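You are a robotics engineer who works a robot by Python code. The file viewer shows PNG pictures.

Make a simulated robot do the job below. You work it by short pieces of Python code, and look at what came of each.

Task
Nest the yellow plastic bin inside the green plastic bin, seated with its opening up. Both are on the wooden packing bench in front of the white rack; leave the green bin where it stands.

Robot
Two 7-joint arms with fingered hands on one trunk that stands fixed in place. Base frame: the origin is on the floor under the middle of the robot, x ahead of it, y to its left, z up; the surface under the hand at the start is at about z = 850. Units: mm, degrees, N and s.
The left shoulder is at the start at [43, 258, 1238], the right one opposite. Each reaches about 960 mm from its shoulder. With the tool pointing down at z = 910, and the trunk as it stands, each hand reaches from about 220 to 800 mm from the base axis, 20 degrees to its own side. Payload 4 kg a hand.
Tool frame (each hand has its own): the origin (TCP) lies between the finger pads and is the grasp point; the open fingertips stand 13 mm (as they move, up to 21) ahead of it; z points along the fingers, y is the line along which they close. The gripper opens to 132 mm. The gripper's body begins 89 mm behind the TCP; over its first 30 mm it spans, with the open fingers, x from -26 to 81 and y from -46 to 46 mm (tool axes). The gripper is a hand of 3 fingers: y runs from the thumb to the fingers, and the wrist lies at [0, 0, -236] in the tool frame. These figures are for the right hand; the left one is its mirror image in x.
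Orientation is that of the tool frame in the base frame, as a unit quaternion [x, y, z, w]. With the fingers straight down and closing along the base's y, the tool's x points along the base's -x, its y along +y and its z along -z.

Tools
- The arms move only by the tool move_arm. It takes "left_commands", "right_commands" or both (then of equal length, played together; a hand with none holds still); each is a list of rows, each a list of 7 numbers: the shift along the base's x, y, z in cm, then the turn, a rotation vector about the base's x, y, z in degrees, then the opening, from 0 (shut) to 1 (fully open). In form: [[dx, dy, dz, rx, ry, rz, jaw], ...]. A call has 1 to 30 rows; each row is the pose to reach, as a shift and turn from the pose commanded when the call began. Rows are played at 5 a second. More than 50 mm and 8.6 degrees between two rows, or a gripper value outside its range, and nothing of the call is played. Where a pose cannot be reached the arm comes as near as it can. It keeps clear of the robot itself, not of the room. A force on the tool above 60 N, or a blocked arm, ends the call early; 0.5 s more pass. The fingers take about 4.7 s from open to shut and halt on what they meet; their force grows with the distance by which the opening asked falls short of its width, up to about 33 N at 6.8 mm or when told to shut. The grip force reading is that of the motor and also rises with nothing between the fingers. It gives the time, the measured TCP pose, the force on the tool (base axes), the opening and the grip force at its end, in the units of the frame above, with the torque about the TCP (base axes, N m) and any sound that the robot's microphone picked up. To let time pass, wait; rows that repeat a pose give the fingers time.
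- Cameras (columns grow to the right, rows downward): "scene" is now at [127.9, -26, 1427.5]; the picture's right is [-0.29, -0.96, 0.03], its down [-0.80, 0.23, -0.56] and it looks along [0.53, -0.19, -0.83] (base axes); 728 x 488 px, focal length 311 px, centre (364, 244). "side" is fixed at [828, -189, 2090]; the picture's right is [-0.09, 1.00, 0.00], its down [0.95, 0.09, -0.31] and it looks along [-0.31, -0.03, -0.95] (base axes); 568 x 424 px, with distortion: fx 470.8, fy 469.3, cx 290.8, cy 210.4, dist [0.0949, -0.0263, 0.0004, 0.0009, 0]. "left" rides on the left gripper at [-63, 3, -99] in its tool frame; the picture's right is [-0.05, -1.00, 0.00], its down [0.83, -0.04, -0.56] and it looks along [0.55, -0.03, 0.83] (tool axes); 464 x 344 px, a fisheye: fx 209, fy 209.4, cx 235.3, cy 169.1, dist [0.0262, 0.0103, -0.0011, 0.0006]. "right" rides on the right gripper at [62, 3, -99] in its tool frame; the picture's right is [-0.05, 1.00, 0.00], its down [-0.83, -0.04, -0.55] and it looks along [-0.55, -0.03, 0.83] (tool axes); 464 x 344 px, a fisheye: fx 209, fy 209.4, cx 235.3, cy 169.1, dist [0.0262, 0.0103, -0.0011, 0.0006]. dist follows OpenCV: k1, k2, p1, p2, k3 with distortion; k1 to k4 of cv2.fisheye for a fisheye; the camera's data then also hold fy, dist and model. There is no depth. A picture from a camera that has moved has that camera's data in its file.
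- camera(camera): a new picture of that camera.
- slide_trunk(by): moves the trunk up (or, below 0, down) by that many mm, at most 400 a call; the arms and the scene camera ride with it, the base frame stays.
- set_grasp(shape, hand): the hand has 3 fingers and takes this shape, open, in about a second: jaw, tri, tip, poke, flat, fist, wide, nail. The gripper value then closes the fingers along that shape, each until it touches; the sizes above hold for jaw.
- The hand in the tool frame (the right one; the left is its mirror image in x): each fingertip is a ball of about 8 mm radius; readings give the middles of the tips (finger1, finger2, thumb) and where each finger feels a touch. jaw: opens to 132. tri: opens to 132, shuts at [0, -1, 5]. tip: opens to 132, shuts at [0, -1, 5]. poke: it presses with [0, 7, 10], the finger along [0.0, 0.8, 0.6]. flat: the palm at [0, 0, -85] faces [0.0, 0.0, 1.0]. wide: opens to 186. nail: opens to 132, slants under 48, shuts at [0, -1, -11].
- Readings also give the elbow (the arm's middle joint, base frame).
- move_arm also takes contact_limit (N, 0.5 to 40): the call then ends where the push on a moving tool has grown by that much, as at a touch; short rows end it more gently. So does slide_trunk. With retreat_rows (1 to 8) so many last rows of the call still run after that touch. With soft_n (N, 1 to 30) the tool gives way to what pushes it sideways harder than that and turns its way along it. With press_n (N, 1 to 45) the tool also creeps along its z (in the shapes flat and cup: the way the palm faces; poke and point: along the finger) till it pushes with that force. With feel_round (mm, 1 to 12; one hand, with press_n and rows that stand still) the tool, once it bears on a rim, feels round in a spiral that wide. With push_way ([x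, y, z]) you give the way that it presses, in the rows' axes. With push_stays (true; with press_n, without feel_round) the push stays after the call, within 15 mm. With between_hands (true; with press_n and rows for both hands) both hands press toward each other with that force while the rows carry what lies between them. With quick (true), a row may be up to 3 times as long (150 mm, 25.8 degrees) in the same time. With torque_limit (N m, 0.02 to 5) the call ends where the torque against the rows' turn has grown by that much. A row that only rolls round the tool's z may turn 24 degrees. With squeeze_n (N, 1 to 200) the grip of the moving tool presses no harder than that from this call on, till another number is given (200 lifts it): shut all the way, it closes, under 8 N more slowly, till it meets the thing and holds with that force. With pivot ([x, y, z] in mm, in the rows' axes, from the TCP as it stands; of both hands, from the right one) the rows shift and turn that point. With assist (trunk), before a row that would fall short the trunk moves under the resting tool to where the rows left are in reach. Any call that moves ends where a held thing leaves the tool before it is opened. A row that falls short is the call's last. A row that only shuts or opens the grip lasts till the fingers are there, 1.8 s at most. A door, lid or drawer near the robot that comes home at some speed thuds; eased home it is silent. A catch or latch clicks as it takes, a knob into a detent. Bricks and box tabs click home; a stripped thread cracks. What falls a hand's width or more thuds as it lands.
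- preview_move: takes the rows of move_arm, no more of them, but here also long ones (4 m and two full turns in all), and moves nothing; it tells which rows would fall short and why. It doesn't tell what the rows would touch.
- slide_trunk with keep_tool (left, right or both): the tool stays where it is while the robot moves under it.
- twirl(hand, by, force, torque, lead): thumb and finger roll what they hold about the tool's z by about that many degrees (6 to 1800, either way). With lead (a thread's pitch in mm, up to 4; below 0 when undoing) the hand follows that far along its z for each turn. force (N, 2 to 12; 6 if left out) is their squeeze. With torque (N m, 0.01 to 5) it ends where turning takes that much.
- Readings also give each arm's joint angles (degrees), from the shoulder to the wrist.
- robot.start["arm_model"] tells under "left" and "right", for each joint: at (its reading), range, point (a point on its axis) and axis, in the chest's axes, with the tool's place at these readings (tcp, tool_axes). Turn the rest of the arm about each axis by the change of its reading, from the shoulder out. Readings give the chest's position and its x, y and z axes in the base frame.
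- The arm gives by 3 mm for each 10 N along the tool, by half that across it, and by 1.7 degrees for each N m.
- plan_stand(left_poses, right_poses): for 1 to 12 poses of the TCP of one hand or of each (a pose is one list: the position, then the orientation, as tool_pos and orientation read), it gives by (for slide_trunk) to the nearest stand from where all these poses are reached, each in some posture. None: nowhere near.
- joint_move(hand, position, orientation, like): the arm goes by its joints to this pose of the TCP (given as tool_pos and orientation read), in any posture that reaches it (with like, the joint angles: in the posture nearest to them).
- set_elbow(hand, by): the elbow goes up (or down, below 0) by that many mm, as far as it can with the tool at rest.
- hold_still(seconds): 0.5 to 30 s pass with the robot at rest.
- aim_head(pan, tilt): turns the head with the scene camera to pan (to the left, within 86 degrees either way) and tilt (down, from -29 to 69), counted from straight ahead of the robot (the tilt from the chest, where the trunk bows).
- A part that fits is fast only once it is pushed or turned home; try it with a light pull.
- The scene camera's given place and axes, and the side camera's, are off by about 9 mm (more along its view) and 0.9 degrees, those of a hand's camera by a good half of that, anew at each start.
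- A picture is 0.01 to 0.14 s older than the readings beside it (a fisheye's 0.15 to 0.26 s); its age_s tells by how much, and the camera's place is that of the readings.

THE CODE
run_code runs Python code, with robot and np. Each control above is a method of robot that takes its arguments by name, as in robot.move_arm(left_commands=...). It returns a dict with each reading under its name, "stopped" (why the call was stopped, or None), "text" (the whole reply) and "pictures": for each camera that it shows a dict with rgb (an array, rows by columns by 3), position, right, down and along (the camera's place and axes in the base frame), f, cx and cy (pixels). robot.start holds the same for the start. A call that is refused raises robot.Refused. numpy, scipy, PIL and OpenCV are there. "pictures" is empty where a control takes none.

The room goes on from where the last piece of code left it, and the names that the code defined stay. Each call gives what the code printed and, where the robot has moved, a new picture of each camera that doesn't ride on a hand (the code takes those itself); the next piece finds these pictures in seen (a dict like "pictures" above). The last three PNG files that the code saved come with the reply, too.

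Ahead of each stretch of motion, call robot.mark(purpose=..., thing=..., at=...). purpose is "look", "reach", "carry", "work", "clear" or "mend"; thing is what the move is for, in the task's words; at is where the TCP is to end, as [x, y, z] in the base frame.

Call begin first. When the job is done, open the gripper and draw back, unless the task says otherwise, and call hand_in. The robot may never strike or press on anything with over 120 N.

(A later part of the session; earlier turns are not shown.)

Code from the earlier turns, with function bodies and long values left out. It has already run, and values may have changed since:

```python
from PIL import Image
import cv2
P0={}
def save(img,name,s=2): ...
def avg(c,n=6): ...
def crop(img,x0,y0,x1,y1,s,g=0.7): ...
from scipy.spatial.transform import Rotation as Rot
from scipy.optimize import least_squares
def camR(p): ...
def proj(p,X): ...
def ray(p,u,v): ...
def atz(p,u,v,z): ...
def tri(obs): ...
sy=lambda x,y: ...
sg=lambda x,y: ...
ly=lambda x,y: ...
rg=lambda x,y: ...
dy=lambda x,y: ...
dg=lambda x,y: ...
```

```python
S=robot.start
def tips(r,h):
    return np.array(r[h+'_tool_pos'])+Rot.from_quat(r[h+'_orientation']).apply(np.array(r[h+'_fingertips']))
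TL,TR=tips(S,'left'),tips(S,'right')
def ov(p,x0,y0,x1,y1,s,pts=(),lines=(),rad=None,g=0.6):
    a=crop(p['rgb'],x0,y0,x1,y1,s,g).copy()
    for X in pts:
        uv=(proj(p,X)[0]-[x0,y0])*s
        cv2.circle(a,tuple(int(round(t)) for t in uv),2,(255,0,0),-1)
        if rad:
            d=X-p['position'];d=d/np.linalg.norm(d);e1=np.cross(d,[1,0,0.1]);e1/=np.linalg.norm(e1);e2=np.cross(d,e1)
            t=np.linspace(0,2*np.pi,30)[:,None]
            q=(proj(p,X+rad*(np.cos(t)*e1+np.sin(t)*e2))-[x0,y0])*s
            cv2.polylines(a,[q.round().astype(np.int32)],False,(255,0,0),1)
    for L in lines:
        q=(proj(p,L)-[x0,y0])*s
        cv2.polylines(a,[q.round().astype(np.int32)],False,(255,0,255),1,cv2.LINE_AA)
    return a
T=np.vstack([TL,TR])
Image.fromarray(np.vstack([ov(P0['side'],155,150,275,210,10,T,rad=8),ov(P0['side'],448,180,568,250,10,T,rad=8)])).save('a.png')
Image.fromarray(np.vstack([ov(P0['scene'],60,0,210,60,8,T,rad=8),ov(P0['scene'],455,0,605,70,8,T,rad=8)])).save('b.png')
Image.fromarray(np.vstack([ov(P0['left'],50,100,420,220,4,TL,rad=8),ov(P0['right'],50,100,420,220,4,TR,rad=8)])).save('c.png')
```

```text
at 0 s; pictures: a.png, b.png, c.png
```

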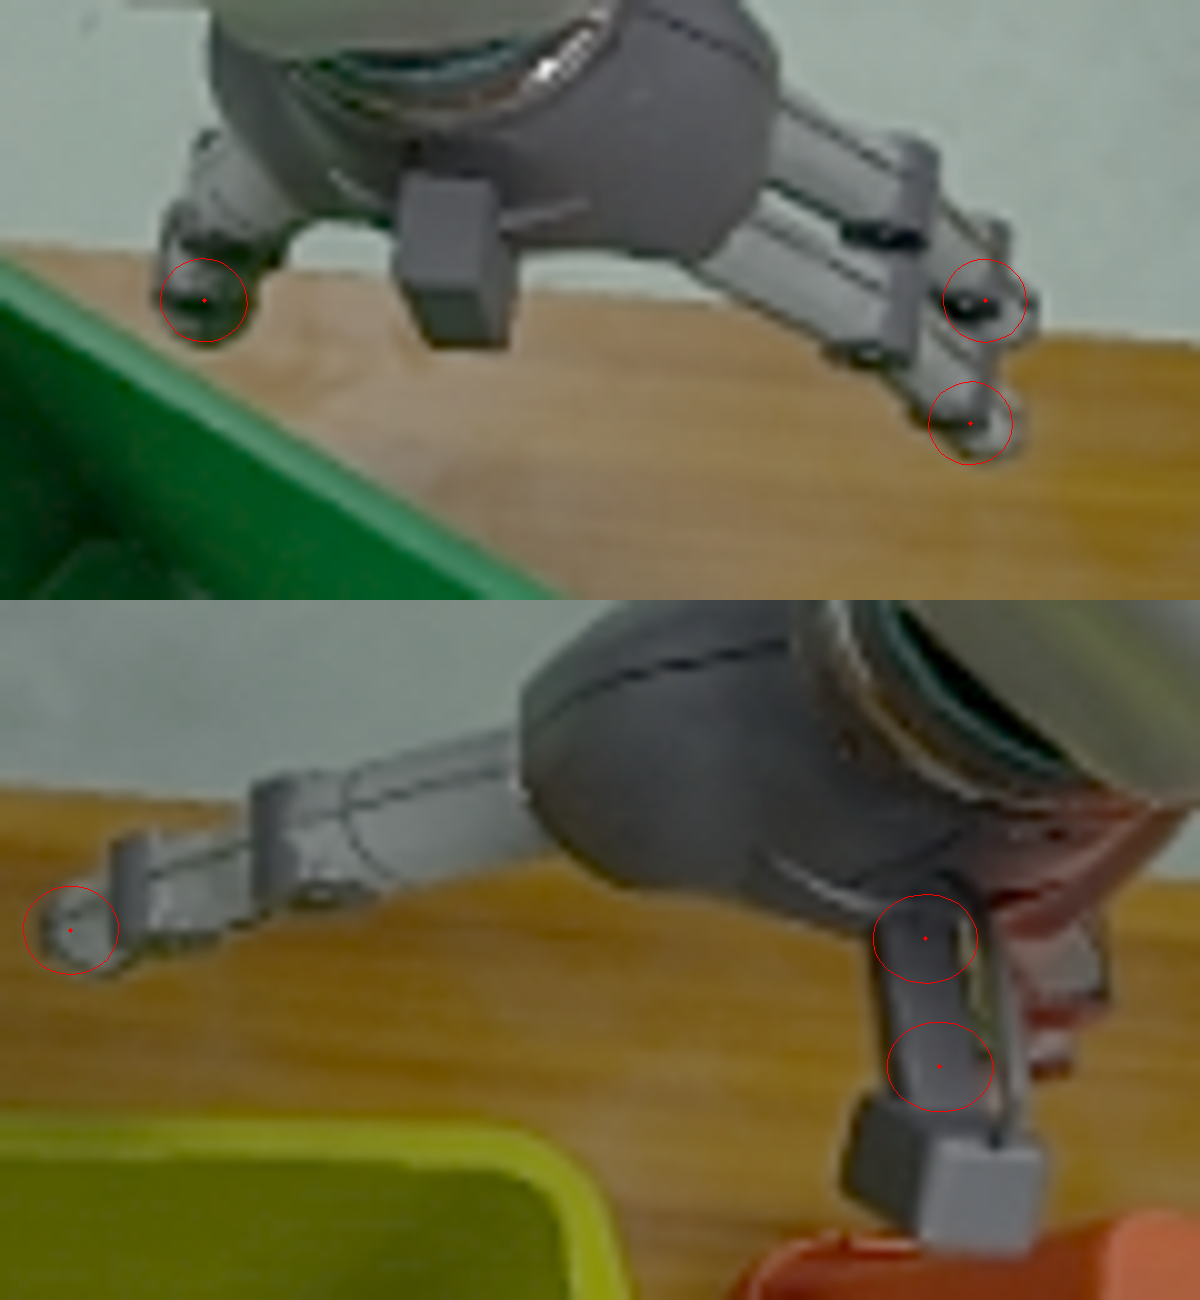

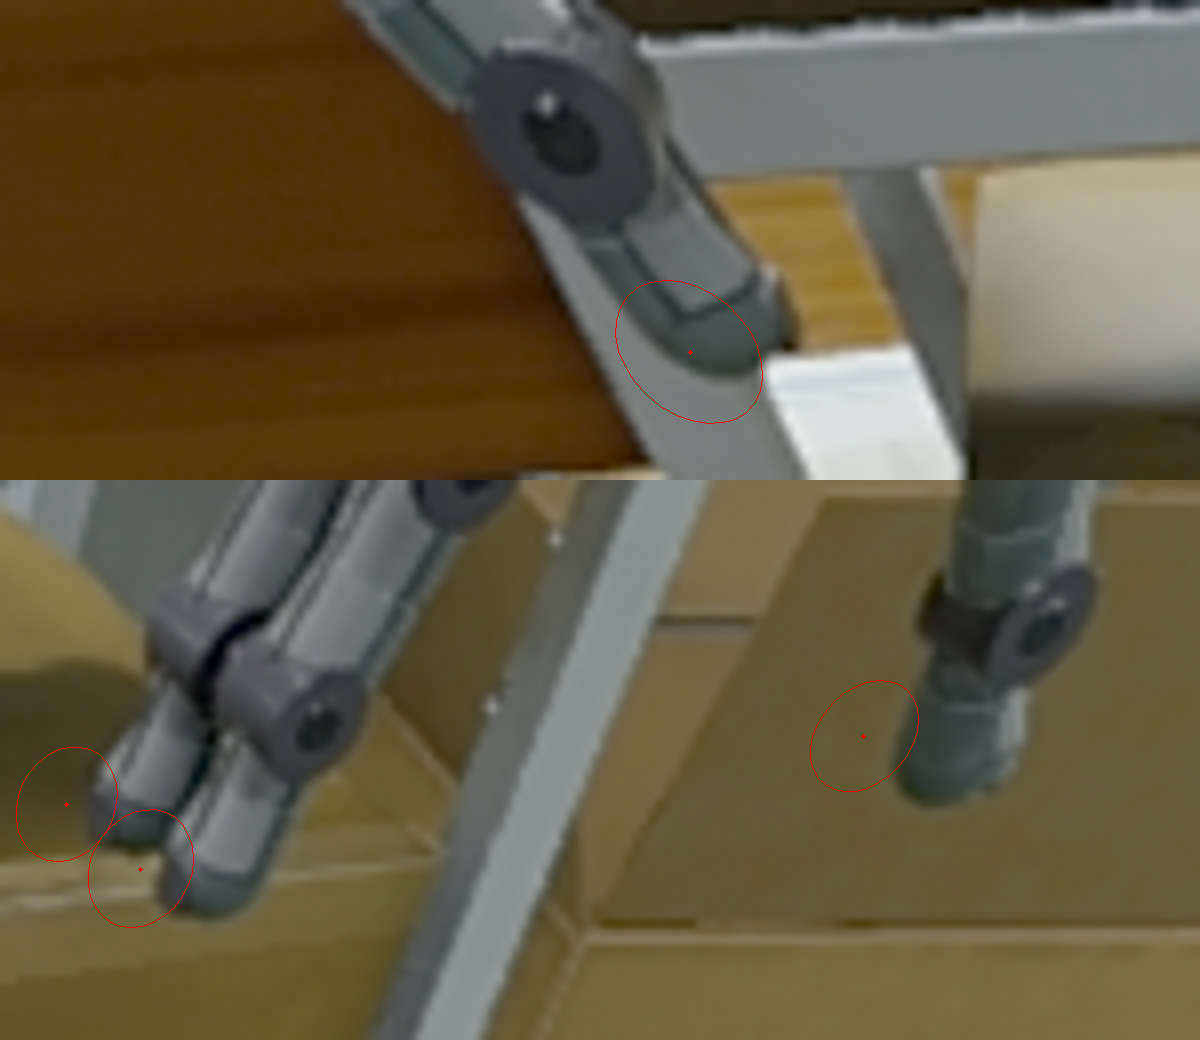

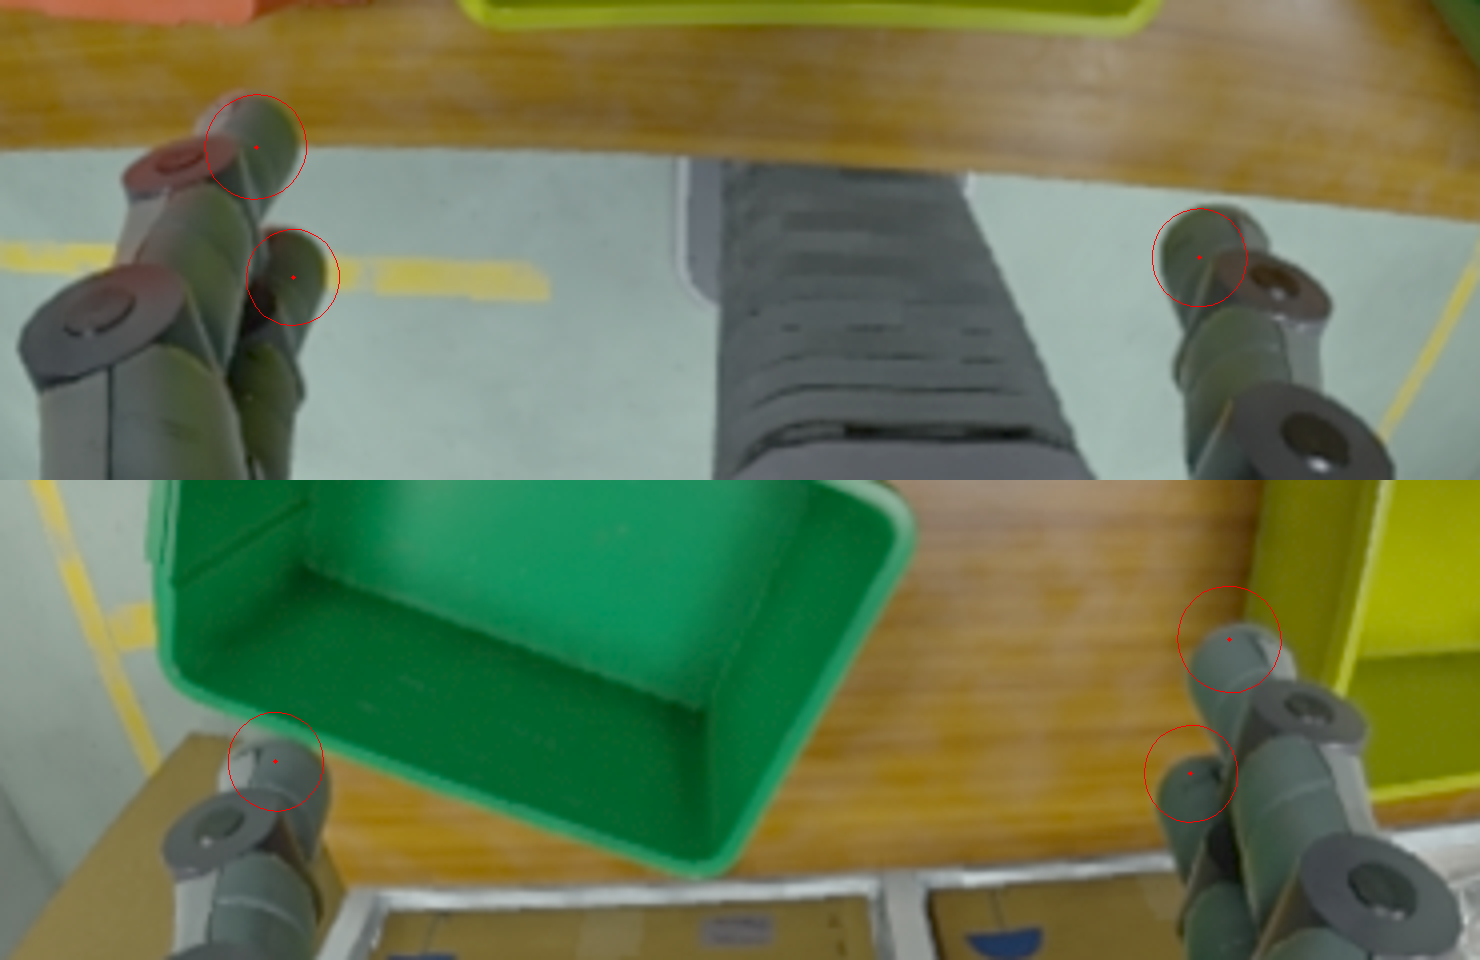

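```python
sy=lambda x,y:('scene',(75+x/5,125+y/5))
sg=lambda x,y:('scene',(385+x/5,95+(y-900)/5))
ly=lambda x,y:('left',(135+x/6,y/6))
rg=lambda x,y:('right',(60+x/6,30+(y-720)/6))
dy=lambda x,y:('side',(345+x/6,215+y/6))
dg=lambda x,y:('side',(75+x/6,165+(y-810)/6))
OBS={
'Y tab near':[sy(74,532),ly(120,410),dy(1029,302)],
'Y tab far':[sy(103,353),ly(96,135),dy(1060,522)],
'Y groove top near':[sy(133,552),ly(180,447),dy(978,272)],
'Y groove top far':[sy(168,328),ly(153,90),dy(1010,558)],
'Y groove bot far':[sy(403,553),ly(307,137),dy(825,580)],
'Y floor far left':[sy(410,475),ly(312,24),dy(828,690)],
'Y floor near left':[ly(338,492),dy(780,243)],
'Y floor far right':[sy(1050,337),ly(1070,44)],
'Y rimin near right':[sy(1131,432),ly(1200,615),dy(140,115)],
'Y rimin near left':[sy(137,675),ly(218,607),dy(945,137)],
'Y rimin far right':[sy(1018,83),dy(147,662)],
'Y rimin far left':[sy(198,237),dy(1010,697)],
'G tab near':[sg(1040,1275),rg(182,1022),dg(300,985)],
'G tab far':[sg(997,1152),rg(158,1260),dg(168,1152)],
'G groove top far':[sg(950,1133),rg(197,1298),dg(182,1198)],
'G groove bot far':[sg(775,1345),rg(402,1172),dg(330,1290)],
'G rimin near left':[sg(217,1263),rg(1280,1208),dg(1076,1290)],
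'G rimin far left':[sg(240,980),rg(1008,1708),dg(765,1745)],
'G rimin near right':[sg(1025,1375),rg(290,838),dg(447,893)],
'G rimin far right':[sg(915,1068),rg(210,1432),dg(107,1320)],
'table corner':[('scene',(622,245)),rg(147,740),dg(238,846)],
}
FIX=[('side',TR[2],(155+20.8,150+30.3)),('side',TR[1],(155+98.0,150+42.0)),('side',TR[0],(155+99.8,150+30.5)),('side',TL[2],(448+8.5,180+33.0)),
('scene',TL[2],(60+715/8,305/8)),('scene',TR[1],(455+140/8,(793-480)/8)),('scene',TR[0],(455+212/8,(862-480)/8)),('scene',TR[2],(455+952/8,(750-480)/8)),
('left',TL[0],(50+249/4,100+143/4)),('left',TL[1],(50+282/4,100+275/4)),('left',TL[2],(50+1208/4,100+254/4)),
('right',TR[0],(50+1240/4,100+(675-480)/4)),('right',TR[1],(50+1203/4,100+(803-480)/4)),('right',TR[2],(50+281/4,100+(785-480)/4))]
cams=['scene','side','left','right']
def corr(p,d):
    # d: rotation (deg, camera axes), shift (mm, camera axes)
    q=dict(p); R=camR(p)
    R2=(R.T@Rot.from_rotvec(np.radians(d[:3])).as_matrix()).T
    q['right'],q['down'],q['along']=R2; q['position']=np.array(p['position'])+R.T@d[3:6]
    return q
names=list(OBS)
X0=np.array([tri([(P0[c],uv) for c,uv in OBS[n]])[0] for n in names])
def res(x):
    D=x[:24].reshape(4,6); X=x[25:].reshape(-1,3); H=x[24]
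    C={c:corr(P0[c],D[i]) for i,c in enumerate(cams)}; r=[]
    for n,Xn in zip(names,X):
        for c,uv in OBS[n]: r+=list((proj(C[c],Xn)[0]-uv)/(0.9 if 'rimin' in n else 0.5))
        if 'rimin' in n or 'groove top' in n: r.append((Xn[2]-H)/1.)
    for c,Xn,uv in FIX: r+=list((proj(C[c],Xn)[0]-uv)/(1.5 if c in('left','right') else 0.8))
    for i,c in enumerate(cams):
        k=1 if i<2 else .55
        r+=list(D[i,:3]/(0.6*k))+list(D[i,3:]/(np.array([5,5,9])*k))
    return np.array(r)
sol=least_squares(res,np.r_[np.zeros(24),988,X0.ravel()],loss='soft_l1')
D=sol.x[:24].reshape(4,6); print(D.round(2),sol.x[24],np.sqrt(np.mean(sol.fun**2)))
for n,Xn in zip(names,sol.x[25:].reshape(-1,3)): print(n,Xn.round(1))
CD={c:D[i] for i,c in enumerate(cams)}
C0={c:corr(P0[c],CD[c]) for c in cams}
```

```text
[[ 1.13  0.09 -0.45 -8.11  4.36 13.57]
 [ 0.14 -0.07 -0.07 -0.87  1.36  2.83]
 [-0.   -0.41 -0.22  0.65  0.26  2.71]
 [-0.56 -0.06  0.02 -1.33 -5.64  1.17]] 991.0781534984297 0.5816424299873276
Y tab near [557.1 306.5 994.1]
Y tab far [640.6 310.8 995.3]
Y groove top near [545.5 289.1 991.4]
Y groove top far [653.7 294.6 990.8]
Y groove bot far [649.8 280.1 853.4]
Y floor far left [694.8 279.3 854.2]
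Y floor near left [502.9 270.5 843.3]
Y floor far right [711.4  -9.7 850.4]
Y rimin near right [513.3 -33.3 991.2]
Y rimin near left [493.4 279.9 991.3]
Y rimin far right [724.5 -22.1 990.7]
Y rimin far left [704.4 291.4 990.8]
G tab near [ 466.4 -630.8  994.3]
G tab far [ 540.8 -669.2  994.1]
G groove top far [ 558.6 -660.4  991.4]
G groove bot far [ 561.1 -642.8  863. ]
G rimin near left [ 563.  -302.1  990.9]
G rimin far left [ 749.4 -396.2  990.9]
G rimin near right [ 420.1 -581.4  991.5]
G rimin far right [ 609.  -678.6  990.9]
table corner [ 351.4 -733.5  844. ]
at 0 s; pictures: none, as the robot has not moved
```

```python
def frame(c,yaw):
    a=np.radians(yaw); return np.array([[np.cos(a),-np.sin(a),0],[np.sin(a),np.cos(a),0],[0,0,1]]),np.array(c,float)
def ortho(p,c,yaw,W=210,Hh=150,s=2.5,g=0.6,grid=True,R=None):
    R_,c=frame(c,yaw)
    if R is None: R=R_
    u,v=np.meshgrid((np.arange(int(2*W*s))+.5)/s-W,Hh-(np.arange(int(2*Hh*s))+.5)/s)
    X=np.c_[u.ravel(),v.ravel(),0*u.ravel()]@R.T+c
    uv=(proj(p,X)-0.5).astype(np.float32).reshape(u.shape+(2,))
    a=cv2.remap(p['rgb'],uv[...,0],uv[...,1],cv2.INTER_CUBIC)
    a=(255*(a/255.)**g).astype(np.uint8)
    if grid:
        for x in range(-200,201,20):
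            for y in range(-140,141,20):
                cv2.circle(a,(int((x+W)*s),int((Hh-y)*s)),2 if (x%100==0 and y%100==0) else 1,(255,0,255),-1)
    return a
Yc,Yyaw=[608.9,129.0,991],93.5
Gc,Gyaw=[585.4,-489.6,991],-116.8
Image.fromarray(np.vstack([np.hstack([ortho(C0[a],Yc,Yyaw,s=2),ortho(C0[b],Gc,Gyaw,s=2)]) for a,b in [('side','side'),('left','right'),('scene','scene')]])).save('a.png')
```

```text
at 0 s; pictures: a.png
```

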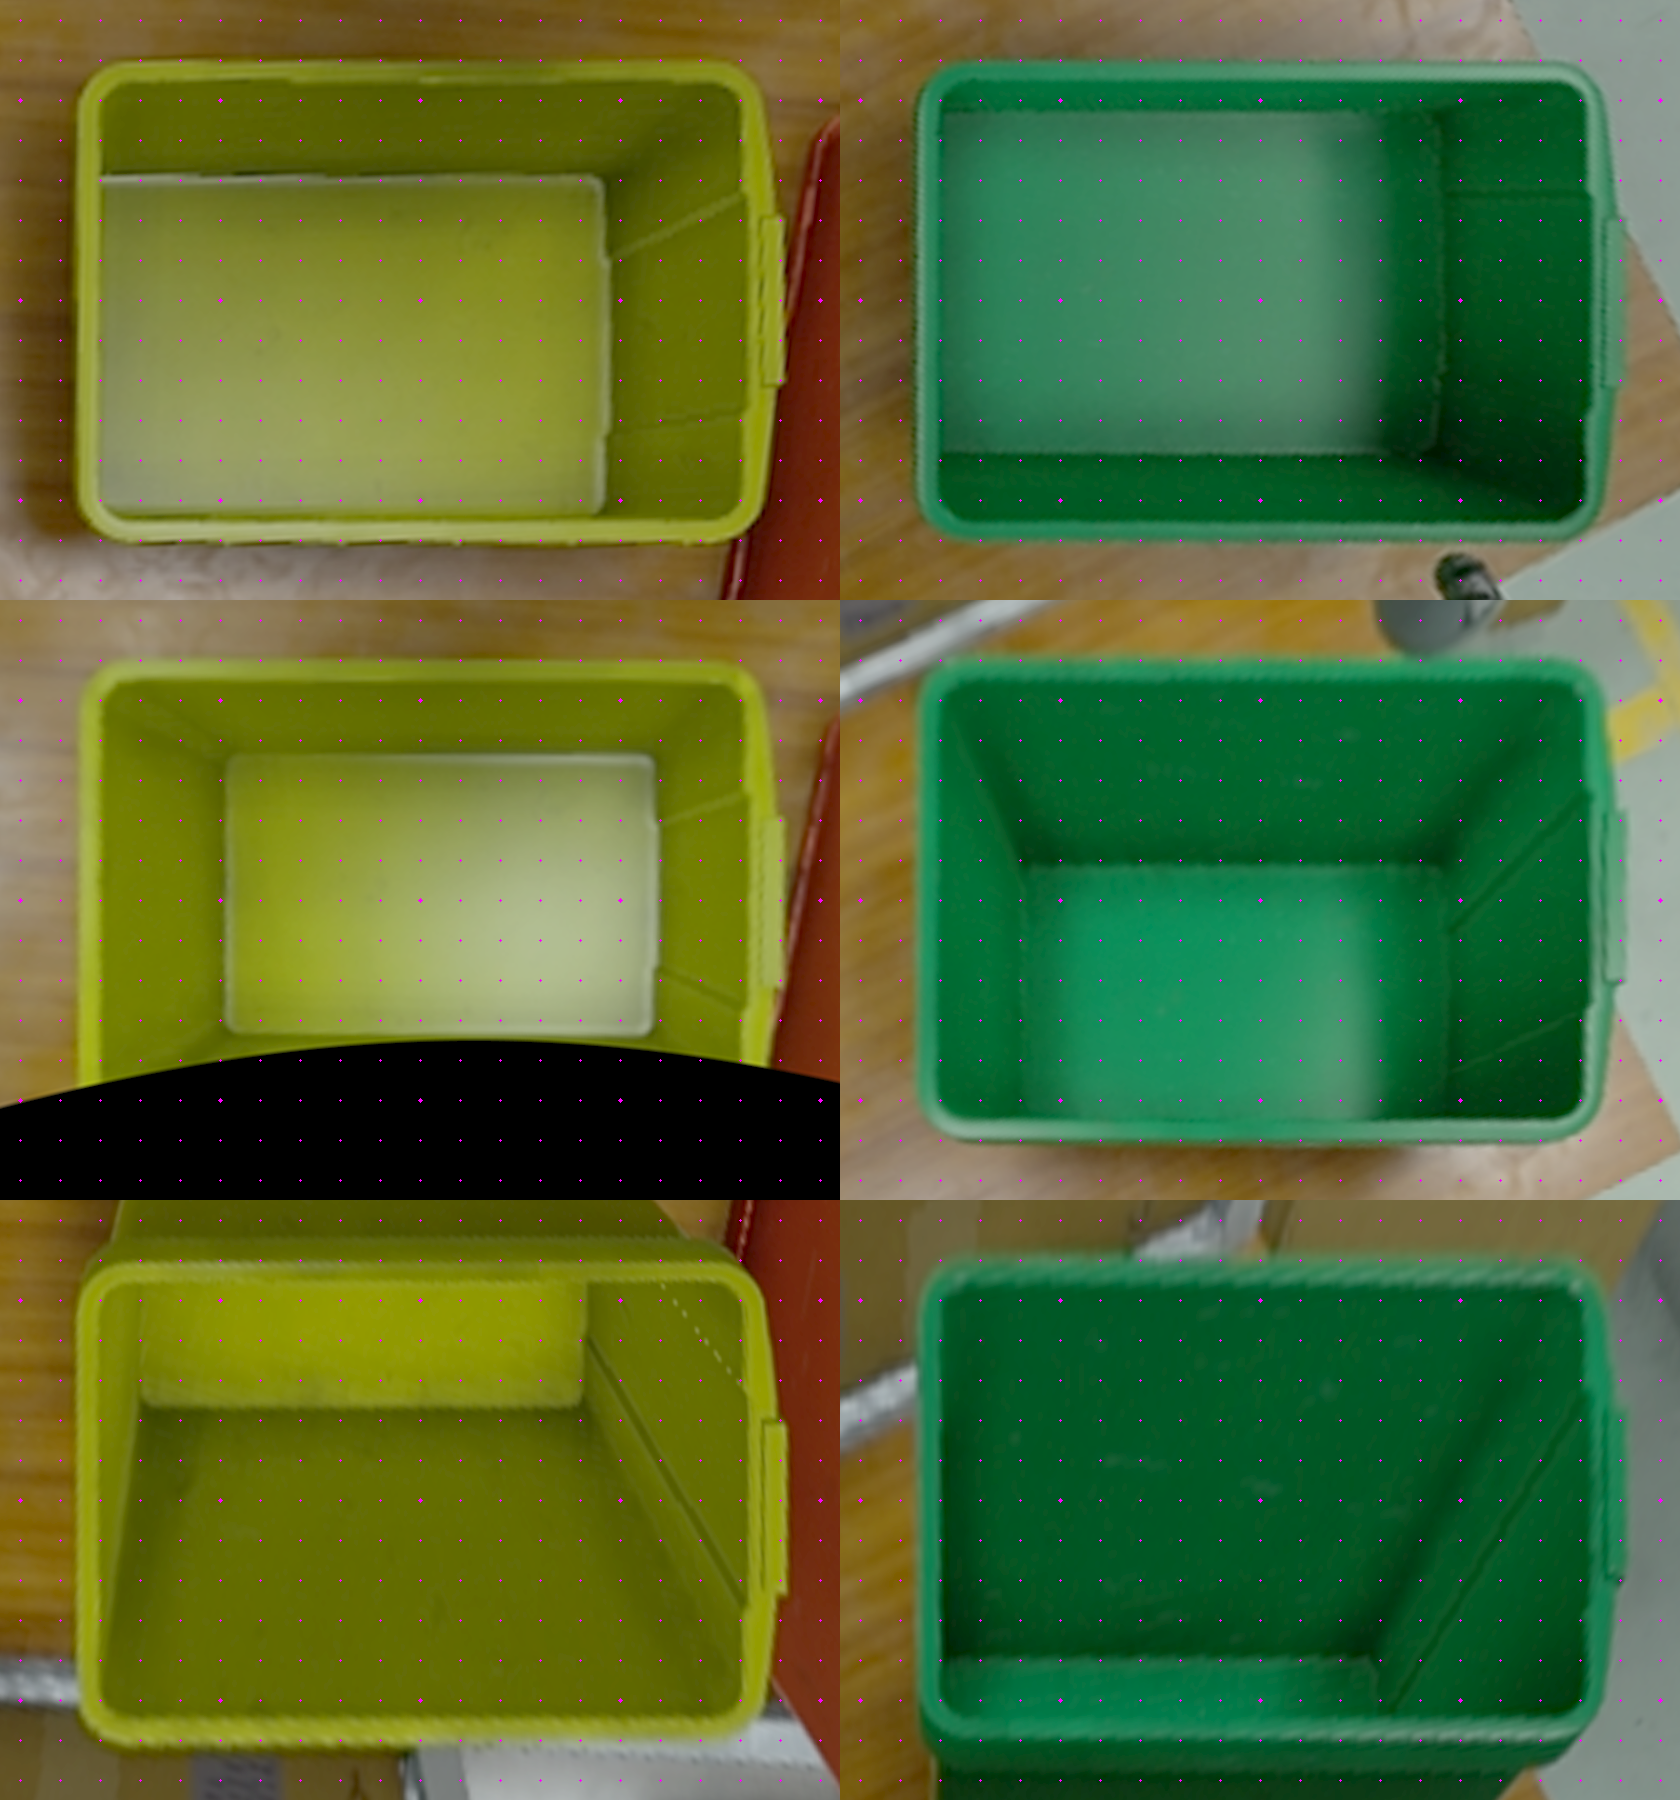

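```python
RY,cY=frame(Yc,Yyaw); RG,cG=frame(Gc,Gyaw)
def grasp_local(side,fingers_out,lean=6,depth=15,along=0):
    n={'near':np.array([0,1.,0]),'far':np.array([0,-1.,0]),'flat':np.array([-1.,0,0])}[side]
    d={'near':115,'far':115,'flat':166}[side]
    a=np.radians(lean); z=-np.array([0,0,1.])*np.cos(a)-n*np.sin(a)
    y=(n*np.cos(a)-np.array([0,0,1.])*np.sin(a))*(1 if fingers_out else -1)
    R=np.c_[np.cross(y,z),y,z]
    return n*d+z*depth+np.array([along,0,0]),R
def pose(Rb,cb,g,dz=0):
    return list(cb+Rb@g[0]+[0,0,dz])+list(Rot.from_matrix(Rb@g[1]).as_quat())
for side,fo in [('near',True),('flat',False),('far',True)]:
    for lean in (0,6,14):
        g=grasp_local(side,fo,lean)
        ps=[pose(RY,cY,g),pose(RY,cY,g,170),pose(RG,cG,g,170),pose(RG,cG,g,22)]
        out=[]
        for sub in (ps,ps[:1],ps[2:3],ps[3:]):
            r=robot.plan_stand(right_poses=[[float(v) for v in p] for p in sub]); out.append(r.get('by'))
        print(side,lean,out)
print(r['text'])
```

```text
near 0 [None, -100.0, None, -200.0]
near 6 [None, 0.0, None, -200.0]
near 14 [None, 0.0, None, None]
flat 0 [-100.0, -100.0, 0.0, -200.0]
flat 6 [-100.0, -100.0, 0.0, -200.0]
flat 14 [-100.0, -100.0, 0.0, -200.0]
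far 0 [None, None, 0.0, 0.0]
far 6 [None, None, 0.0, 0.0]
far 14 [None, None, 0.0, 0.0]
by: 0.0
at 0 s; pictures: scene, side
```

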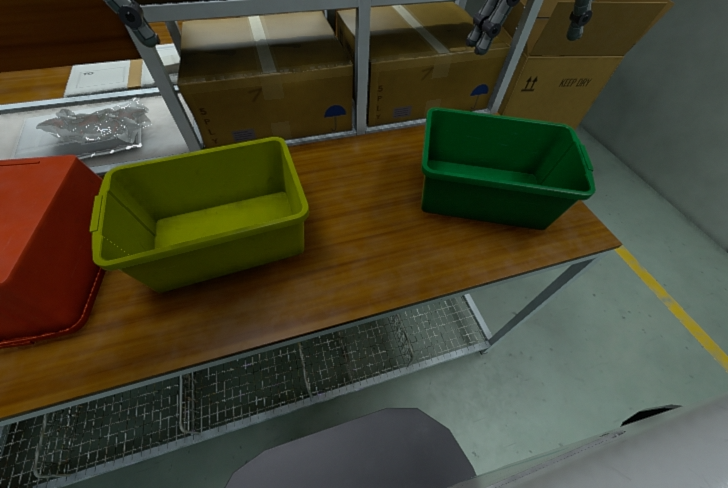

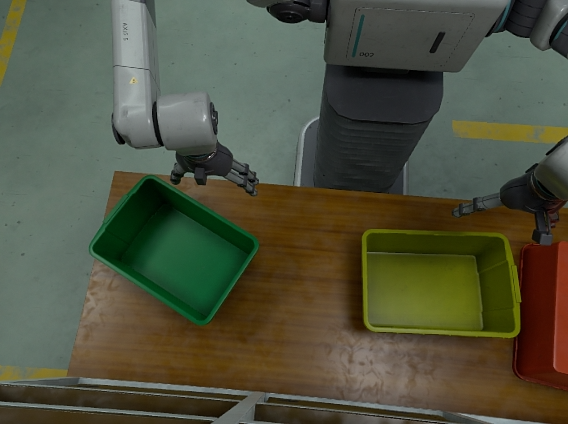

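```python
def rows_from(p0,R0,poses):
    return [[float(v) for v in list((np.array(p)-p0)/10)+list(np.degrees(Rot.from_matrix(R@R0.T).as_rotvec()))+[j]] for p,R,j in poses]
p0=np.array(S['right_tool_pos']); R0=Rot.from_quat(S['right_orientation']).as_matrix()
def Rz(a): return Rot.from_euler('z',a,degrees=True).as_matrix()
for side,fo,lean in [('near',True,0),('near',True,6),('flat',False,6),('flat',False,14),('far',True,0)]:
    g=grasp_local(side,fo,lean)
    a=cY+RY@g[0]; b=cG+RG@g[0]; up=np.array([0,0,1.])
    poses=[(a+70*up,RY@g[1],.5),(a,RY@g[1],.5),(a+165*up,RY@g[1],.5)]
    for t in (.33,.66,1): poses.append((a+(b-a)*t+165*up,Rz(149.7*t)@RY@g[1],.5))
    poses+=[(b+90*up,RG@g[1],.5),(b+22*up,RG@g[1],.5)]
    try:
        r=robot.preview_move(right_commands=rows_from(p0,R0,poses)); print(side,fo,lean,a.round(),b.round(),'\n',r['text'])
    except robot.Refused as e: print(side,e)
```

```text
near True 0 [494. 122. 976.] [ 688. -541.  976.] 
 right hand would fall short: row 1, 2, 3, 4, 5, 6, 7, 8 (row 1: joint 1, 2 at its end (1 is at the shoulder); short by 229.0 mm and 41.0 degrees; another posture of the arm reaches the last pose; with assist the robot looks for a place from which the rows are in reach)
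right fingertips at the last pose, as now bent (base frame): [[758.0, -563.0, 994.0], [747.0, -584.0, 994.0], [620.0, -506.0, 995.0]]
near True 6 [496. 122. 976.] [ 687. -541.  976.] 
 right hand would fall short: row 1, 2, 3, 4, 5, 6, 7, 8 (row 1: joint 1, 2 at its end (1 is at the shoulder); short by 226.0 mm and 40.0 degrees; another posture of the arm reaches the last pose; with assist the robot looks for a place from which the rows are in reach)
right fingertips at the last pose, as now bent (base frame): [[756.0, -562.0, 987.0], [745.0, -583.0, 987.0], [618.0, -506.0, 1003.0]]
flat False 6 [619. -35. 976.] [ 660. -343.  976.] 
 right hand would fall short: row 1, 2, 3, 4, 5, 6 (row 1: joint 1, 2 at its end (1 is at the shoulder); short by 115.0 mm and 2.0 degrees; another posture of the arm reaches the last pose; with assist the robot looks for a place from which the rows are in reach)
right fingertips at the last pose, as now bent (base frame): [[635.0, -413.0, 1002.0], [614.0, -402.0, 1002.0], [692.0, -275.0, 988.0]]
flat False 14 [619. -33. 976.] [ 659. -345.  976.] 
 right hand would fall short: row 1, 2, 3, 4, 5, 6, 7, 8 (row 1: joint 1, 2 at its end (1 is at the shoulder); short by 93.0 mm and 3.0 degrees; another posture of the arm reaches the last pose; with assist the robot looks for a place from which the rows are in reach)
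right fingertips at the last pose, as now bent (base frame): [[635.0, -414.0, 1013.0], [614.0, -403.0, 1013.0], [690.0, -279.0, 978.0]]
far True 0 [724. 136. 976.] [ 483. -438.  976.] 
 right hand would fall short: row 1, 2, 3, 4, 5 (row 1: joint 1, 2 at its end (1 is at the shoulder); short by 350.0 mm and 52.0 degrees; another posture of the arm reaches the last pose; with assist the robot looks for a place from which the rows are in reach)
right fingertips at the last pose, as now bent (base frame): [[410.0, -414.0, 994.0], [421.0, -392.0, 994.0], [548.0, -470.0, 995.0]]
at 0 s; pictures: scene, side
```

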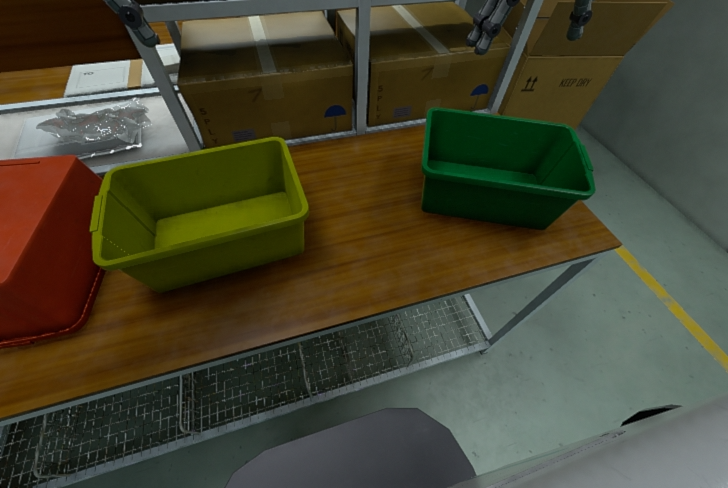

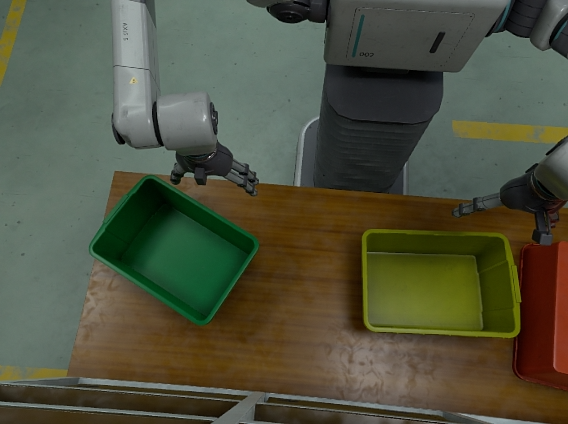

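```python
AM=S['arm_model']
def chest(r): return np.array(r['chest position']),np.array(r['chest axes']).T
def rod(a,t):
    K=np.array([[0,-a[2],a[1]],[a[2],0,-a[0]],[-a[1],a[0],0]]); return np.eye(3)+np.sin(t)*K+(1-np.cos(t))*K@K
AMn={h:{k:np.array(v,float) for k,v in AM[h].items()} for h in AM}
for h in AMn: AMn[h]['axis']/=np.linalg.norm(AMn[h]['axis'],axis=1)[:,None]
CH=chest(S)
def fk(h,q,ch=None,allp=False):
    cp,cR=CH if ch is None else ch
    m=AMn[h]; R=np.eye(3); t=np.zeros(3); pts=[]
    for i in range(7):
        pts.append(R@m['point'][i]+t)
        Ri=rod(m['axis'][i],np.radians(q[i]-m['at'][i])); ti=m['point'][i]-Ri@m['point'][i]
        t=R@ti+t; R=R@Ri
    p=cp+cR@(R@m['tcp']+t); Rt=cR@R@m['tool_axes'].T
    if allp: return p,Rt,np.array(pts)@cR.T+cp
    return p,Rt
print(fk('right',S['right_joint angles'],allp=True))
def ik(h,p,R,q0,ch=None,w=0.02,mg=3):
    lo,hi=AMn[h]['range'].T; lo=lo+mg; hi=hi-mg
    def f(q):
        pp,RR=fk(h,q,ch); return np.r_[pp-p,300*Rot.from_matrix(RR@R.T).as_rotvec(),w*(q-q0)]
    s=least_squares(f,np.clip(q0,lo+.1,hi-.1),bounds=(lo,hi),max_nfev=80)
    return s.x,np.linalg.norm(s.fun[:6])
q=np.array(S['right_joint angles'])
for e in (2,10,20,30,40,60,86):
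    q[3]=e; _,_,pts=fk('right',q,allp=True); print(e,np.linalg.norm(pts[5]-pts[1]).round())
rng=np.random.default_rng(0)
np.set_printoptions(suppress=True,linewidth=170)
for side,fo,lean in [('near',True,3),('flat',False,6)]:
    g=grasp_local(side,fo,lean)
    for nm,(p,R) in {'pick':(cY+RY@g[0],RY@g[1]),'above':(cG+RG@g[0]+[0,0,160],RG@g[1]),'seat':(cG+RG@g[0]+[0,0,22],RG@g[1])}.items():
        print(side,nm)
        for k in range(8):
            q0=np.array([90,30,60,60,0,0,0.])+rng.normal(0,1,7)*[20,20,40,10,70,70,70]
            q,e=ik('right',p,R,q0); print('  ',q.round(),round(e,1),fk('right',q,allp=True)[2][3].round())
```

```text
(array([ 506.69475878, -364.38826206, 1247.85484297]), array([[-9.99984431e-01,  1.11308075e-03,  2.60672391e-03],
       [ 1.05947740e-03,  1.00000022e+00,  5.83196411e-04],
       [-2.60597411e-03,  5.93799887e-04, -9.99985815e-01]]), array([[  43.69074   , -184.99696   , 1236.99894   ],
       [  43.69072185, -258.59696   , 1236.94741927],
       [  66.65611989, -328.70727626, 1307.26924611],
       [ 150.64371261, -484.33256452, 1469.15179018],
       [ 272.26978675, -481.47270856, 1488.81585602],
       [ 506.05882246, -364.54247555, 1484.25371864],
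       [ 506.2596485 , -364.47642149, 1429.24608543]]))
2 715.0
10 714.0
20 707.0
30 695.0
40 678.0
60 629.0
86 537.0
near pick
   [ 93. -20. 144.   5.  48.  97.  13.] 188.0 [ 367. -160. 1194.]
   [  17.  -20.  -31.  110.  -14. -112.  169.] 239.6 [ 132. -127.  935.]
   [ 25. -20. -31. 102. 161. 112.  22.] 103.6 [ 172. -127.  950.]
   [  92.  -20.  144.    5. -118.  -93.  169.] 290.0 [ 367. -160. 1192.]
   [ 25. -20. -31. 102. 161. 112.  22.] 103.6 [ 172. -127.  950.]
   [  17.  -20.  -31.  110.  -14. -112.  169.] 239.6 [ 132. -127.  935.]
   [108. -20. 144. 141. 116. 107. 169.] 583.2 [ 367. -160. 1280.]
   [  17.  -20.  -31.  110.  -14. -112.  169.] 239.6 [ 132. -127.  935.]
near above
   [ 104.   28.  -75.   20.   75. -106.   18.] 2.1 [ 352. -393. 1293.]
   [ 105.   25.   14.    5.  161.  105. -169.] 67.9 [ 338. -411. 1316.]
   [127. -13. 144.  82. 161. -29.  37.] 279.9 [ 342. -200. 1391.]
   [ 109.   17.  144.    5. -148. -101.    7.] 9.9 [ 361. -373. 1288.]
   [ 109.   40.  -93.   23.  -91.  102. -169.] 23.6 [ 316. -454. 1298.]
   [106.  18.  81.  21.  91. 104. 168.] 1.7 [ 352. -391. 1300.]
   [ 104.   28.  -71.   20.   72. -107.   18.] 2.2 [ 353. -392. 1291.]
   [ 104.   28.  -73.   20.   74. -107.   18.] 2.1 [ 353. -392. 1292.]
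near seat
   [ 95.   8.  89.  39.  90.  93. 159.] 0.0 [ 376. -337. 1235.]
   [  96.   16.  110.    5. -110.  -92.    6.] 0.7 [ 362. -381. 1230.]
   [ 94.  17.  48.   5. -47. -94.   7.] 0.3 [ 363. -378. 1247.]
   [  81.   22.  -12.   26.   18. -105.   12.] 0.1 [ 359. -379. 1189.]
   [ 90.  16.  25.  11. -23. -98.   6.] 0.1 [ 368. -366. 1232.]
   [ 93.  16.  41.   7. -40. -95.   6.] 0.2 [ 365. -374. 1245.]
   [ 94.  16.  63.   5. -62. -94.   6.] 0.6 [ 362. -380. 1243.]
   [ 90.  16.  26.  11. -24. -98.   6.] 0.1 [ 368. -366. 1233.]
flat pick
   [101. -20. 144.  20.  43.  89.  93.] 87.9 [ 370. -160. 1245.]
   [  96.  -20.  144.    5. -132.  -94.  -77.] 96.9 [ 369. -160. 1214.]
   [ 60. -20.  11.  58. 161. 112.  89.] 64.2 [ 324. -148. 1077.]
   [121. -20. 144.  94. -74. -70. 169.] 319.2 [ 350. -160. 1351.]
   [  62.    7.  -47.   83.   52. -112.  -40.] 0.0 [ 339. -278. 1068.]
   [121. -20. 144.  94. -74. -70. 169.] 319.2 [ 350. -160. 1351.]
   [101. -20. 144.  20.  43.  89.  93.] 87.9 [ 370. -160. 1245.]
   [121. -20. 144.  94. -74. -70. 169.] 319.2 [ 350. -160. 1351.]
flat above
   [ 128.  -20.  139.   56. -142.  -83.   99.] 0.1 [ 331. -162. 1394.]
   [ 128.  -20.  139.   56. -142.  -83.   99.] 0.1 [ 331. -162. 1394.]
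   [  94.  -20.   59.   46.  -73. -112.   93.] 14.0 [ 372. -168. 1245.]
   [138. -10. 144.  68.  27.  76. -91.] 0.0 [ 311. -215. 1444.]
   [138. -10. 144.  68.  27.  76. -91.] 0.0 [ 311. -215. 1444.]
   [ 128.  -20.  139.   56. -142.  -83.   99.] 0.0 [ 331. -162. 1394.]
   [105.  10.  10.   5. 161. 112. -77.] 59.0 [ 367. -325. 1323.]
   [  94.  -20.   59.   46.  -73. -112.   93.] 14.0 [ 372. -168. 1245.]
flat seat
   [  72.   33.  -39.   59. -133.  112.  -54.] 0.0 [ 323. -428. 1139.]
   [ 120.  -20.  144.   61. -142.  -68.   99.] 0.0 [ 351. -160. 1348.]
   [  71.  -20.   38.   59.  -52. -110.   95.] 0.0 [ 350. -161. 1123.]
   [ 121.   32. -144.   59.  -54.   75.  -52.] 0.0 [ 325. -420. 1341.]
   [  71.   35.  -52.   78.   62. -112.  148.] 0.0 [ 317. -434. 1134.]
   [  68.  -20.   46.   78.  119.  112. -106.] 1.3 [ 345. -164. 1107.]
   [ 120.  -20.  144.   61. -142.  -68.   99.] 0.1 [ 351. -160. 1348.]
   [  91.   40.  -82.   57. -100.   97.  -48.] 0.0 [ 322. -455. 1221.]
at 0 s; pictures: none, as the robot has not moved
```

```python
up=np.array([0,0,1.])
for side,fo,lean in [('near',True,3),('near',False,3),('flat',False,6),('flat',True,6)]:
    g=grasp_local(side,fo,lean)
    a=cY+RY@g[0]; b=cG+RG@g[0]
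    poses=[(a,RY@g[1]),(a+160*up,RY@g[1])]
    for t in (.2,.4,.6,.8,1): poses.append((a+(b-a)*t+160*up,Rz(149.7*t)@RY@g[1]))
    poses+=[(b+90*up,RG@g[1]),(b+22*up,RG@g[1])]
    for wf in (1,-1):
        best=min((ik('right',*poses[0],np.array([90,10,-80,60,-90*wf,95*wf,j7])) for j7 in (-120,0,120)),key=lambda t:t[1])
        q=best[0]; print(side,fo,wf)
        for p,R in poses:
            q,e=ik('right',p,R,q); print('  ',q.round(),round(e,1),fk('right',q,allp=True)[2][3].round())
```

```text
near True 1
   [ 91.   2. -88.  72. -97.  90.  66.] 0.0 [ 383. -239. 1213.]
   [104.   0. -79.  67. -90. 102.  64.] 0.0 [ 379. -228. 1290.]
   [101.  20. -77.  79. -89. 102.  26.] 0.0 [ 371. -345. 1275.]
   [100.  35. -76.  80. -89. 104. -18.] 0.0 [ 337. -430. 1265.]
   [100.  45. -76.  71. -90. 105. -66.] 0.0 [ 306. -475. 1264.]
   [ 102.   46.  -79.   51.  -94.  107. -118.] 0.0 [ 300. -480. 1274.]
   [ 109.   40.  -94.   23.  -90.  101. -169.] 23.6 [ 316. -454. 1298.]
   [ 102.   41.  -92.   24.  -90.   97. -169.] 16.7 [ 318. -459. 1267.]
   [  95.   42.  -90.   25.  -90.   91. -169.] 14.6 [ 318. -461. 1236.]
near True -1
   [ 88.   4. -87.  93.  79. -93. -94.] 0.0 [ 382. -249. 1191.]
   [  99.    1.  -75.   90.   91. -105.  -95.] 0.0 [ 383. -235. 1268.]
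   [  96.   20.  -71.  101.   92. -106. -133.] 0.0 [ 372. -349. 1250.]
   [  90.   35.  -64.  106.   90. -111. -169.] 32.5 [ 339. -428. 1222.]
   [  93.   45.  -67.  120.   91. -112. -169.] 219.0 [ 303. -480. 1236.]
   [ 137.   45. -144.  129.   55.  -60. -169.] 362.0 [ 251. -484. 1388.]
   [ 109.   40.  -96.   23.  -89.  101. -169.] 23.6 [ 316. -454. 1299.]
   [ 102.   41.  -92.   24.  -90.   97. -169.] 16.7 [ 318. -459. 1267.]
   [  95.   42.  -90.   25.  -90.   91. -169.] 14.6 [ 318. -461. 1236.]
near False 1
   [  90.    2.  -86.   72.  -99.   91. -114.] 0.0 [ 383. -239. 1207.]
   [ 102.   -0.  -78.   67.  -91.  103. -116.] 0.0 [ 380. -227. 1284.]
   [ 100.   20.  -76.   79.  -90.  103. -154.] 0.0 [ 372. -344. 1270.]
   [ 103.   37.  -80.   96.  -90.  100. -169.] 112.0 [ 331. -438. 1278.]
   [ 148.   33. -144.  119. -102.   50. -169.] 265.4 [ 242. -431. 1454.]
   [ 137.   41. -144.  118. -137.   47. -169.] 392.0 [ 263. -465. 1396.]
   [ 101.   36. -144.    5. -161. -101. -169.] 314.7 [ 332. -441. 1241.]
   [  96.   35. -144.    5. -161.  -96. -169.] 305.3 [ 332. -440. 1212.]
   [  90.   35. -144.    5. -161.  -90. -169.] 296.4 [ 330. -436. 1184.]
near False -1
   [ 90.   4. -89.  94.  82. -91.  86.] 0.0 [ 383. -250. 1205.]
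   [ 102.    2.  -77.   90.   93. -103.   85.] 0.0 [ 381. -238. 1280.]
   [  98.   21.  -74.  101.   94. -104.   47.] 0.0 [ 371. -353. 1262.]
   [  96.   36.  -71.  101.   94. -106.    3.] 0.0 [ 335. -436. 1250.]
   [  95.   46.  -70.   93.   93. -108.  -45.] 0.0 [ 302. -481. 1247.]
   [  98.   47.  -72.   74.   89. -109.  -96.] 0.0 [ 296. -488. 1256.]
   [ 107.   29.  -89.   20.   88. -104. -162.] 1.8 [ 350. -395. 1299.]
   [ 101.   38.  -88.   36.   90.  -99. -154.] 0.0 [ 330. -441. 1264.]
   [  95.   39.  -89.   39.   90.  -93. -153.] 0.0 [ 326. -450. 1235.]
flat False 1
   [ 88.  19. -81.  63. -95.  88. 130.] 0.0 [ 373. -339. 1197.]
   [100.  16. -76.  58. -89. 101. 130.] 0.0 [ 377. -325. 1271.]
   [100.  21. -76.  57. -89. 105.  94.] 0.0 [ 370. -354. 1270.]
   [101.  25. -77.  55. -89. 108.  58.] 0.0 [ 362. -376. 1273.]
   [102.  29. -79.  53. -92. 110.  22.] 0.0 [ 353. -397. 1278.]
   [103.  33. -81.  52. -94. 110. -15.] 0.0 [ 341. -418. 1283.]
   [105.  38. -83.  52. -97. 108. -50.] 0.0 [ 327. -442. 1286.]
   [ 99.  40. -84.  56. -97. 102. -48.] 0.0 [ 324. -453. 1256.]
   [ 93.  41. -85.  57. -98.  96. -47.] 0.0 [ 322. -456. 1228.]
flat False -1
   [ 87.  21. -82.  85.  85. -89. -30.] 0.0 [ 369. -350. 1193.]
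   [  99.   18.  -75.   81.   94. -102.  -29.] 0.0 [ 374. -336. 1267.]
   [  99.   23.  -74.   80.   95. -105.  -65.] 0.0 [ 367. -365. 1263.]
   [  99.   27.  -73.   78.   95. -109. -100.] 0.0 [ 359. -386. 1263.]
   [  99.   31.  -74.   76.   93. -112. -136.] 0.0 [ 350. -406. 1264.]
   [ 100.   36.  -76.   78.   91. -112. -169.] 11.3 [ 335. -434. 1266.]
   [ 106.   47.  -87.  102.   90. -105. -169.] 148.6 [ 292. -487. 1284.]
   [ 121.   46. -118.  106.   90.  -82. -169.] 140.3 [ 280. -484. 1334.]
   [ 130.   38. -141.  108.   90.  -62. -169.] 128.3 [ 288. -454. 1373.]
flat True 1
   [ 88.  19. -82.  63. -94.  88. -50.] 0.0 [ 373. -340. 1199.]
   [101.  16. -77.  58. -89. 101. -50.] 0.0 [ 376. -325. 1273.]
   [100.  21. -77.  57. -88. 104. -86.] 0.0 [ 369. -354. 1272.]
   [ 101.   25.  -78.   55.  -89.  108. -122.] 0.0 [ 362. -377. 1274.]
   [ 102.   29.  -80.   53.  -91.  110. -158.] 0.0 [ 353. -397. 1279.]
   [ 106.   41.  -86.   73.  -90.  104. -169.] 91.0 [ 318. -455. 1288.]
   [ 130.   44. -121.   96.  -90.   82. -169.] 222.9 [ 270. -476. 1370.]
   [ 136.   37. -141.   99.  -90.   64. -169.] 207.0 [ 274. -450. 1400.]
   [ 130.   36. -144.   97.  -93.   58. -169.] 191.3 [ 293. -443. 1379.]
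flat True -1
   [ 86.  21. -81.  85.  83. -90. 150.] 0.0 [ 369. -349. 1187.]
   [  98.   18.  -73.   81.   93. -103.  151.] 0.0 [ 375. -335. 1261.]
   [  98.   23.  -72.   80.   94. -106.  116.] 0.0 [ 368. -363. 1258.]
   [  98.   27.  -72.   78.   94. -110.   80.] 0.0 [ 360. -385. 1258.]
   [  99.   31.  -74.   76.   93. -112.   44.] 0.0 [ 350. -406. 1264.]
   [ 100.   35.  -77.   75.   91. -112.    8.] 0.0 [ 338. -428. 1269.]
   [ 101.   40.  -79.   75.   87. -111.  -28.] 0.0 [ 323. -451. 1270.]
   [  95.   42.  -81.   78.   85. -104.  -27.] 0.0 [ 318. -461. 1241.]
   [ 90.  42. -83.  79.  83. -98. -27.] 0.0 [ 315. -465. 1215.]
at 0 s; pictures: none, as the robot has not moved
```

```python
import time
qd=[0,1,0,0]
t0=time.time()
for z in (800,900,1000,1070,1140):
    out=[]
    for x in (720,740,760,780,800,820,840,870,900,930):
        r=robot.plan_stand(left_poses=[[x,258,z]+qd]); out.append((x,r.get('by')))
    print(z,out)
print(time.time()-t0)
```

```text
800 [(720, -200.0), (740, -200.0), (760, -200.0), (780, -200.0), (800, -200.0), (820, -200.0), (840, None), (870, None), (900, None), (930, None)]
900 [(720, -200.0), (740, -200.0), (760, -200.0), (780, -200.0), (800, -200.0), (820, None), (840, None), (870, None), (900, None), (930, None)]
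1000 [(720, -200.0), (740, -200.0), (760, -200.0), (780, -200.0), (800, None), (820, None), (840, None), (870, None), (900, None), (930, None)]
1070 [(720, -100.0), (740, -100.0), (760, None), (780, None), (800, None), (820, None), (840, None), (870, None), (900, None), (930, None)]
1140 [(720, -100.0), (740, None), (760, None), (780, None), (800, None), (820, None), (840, None), (870, None), (900, None), (930, None)]
6.456009864807129
at 0 s; pictures: scene, side
```

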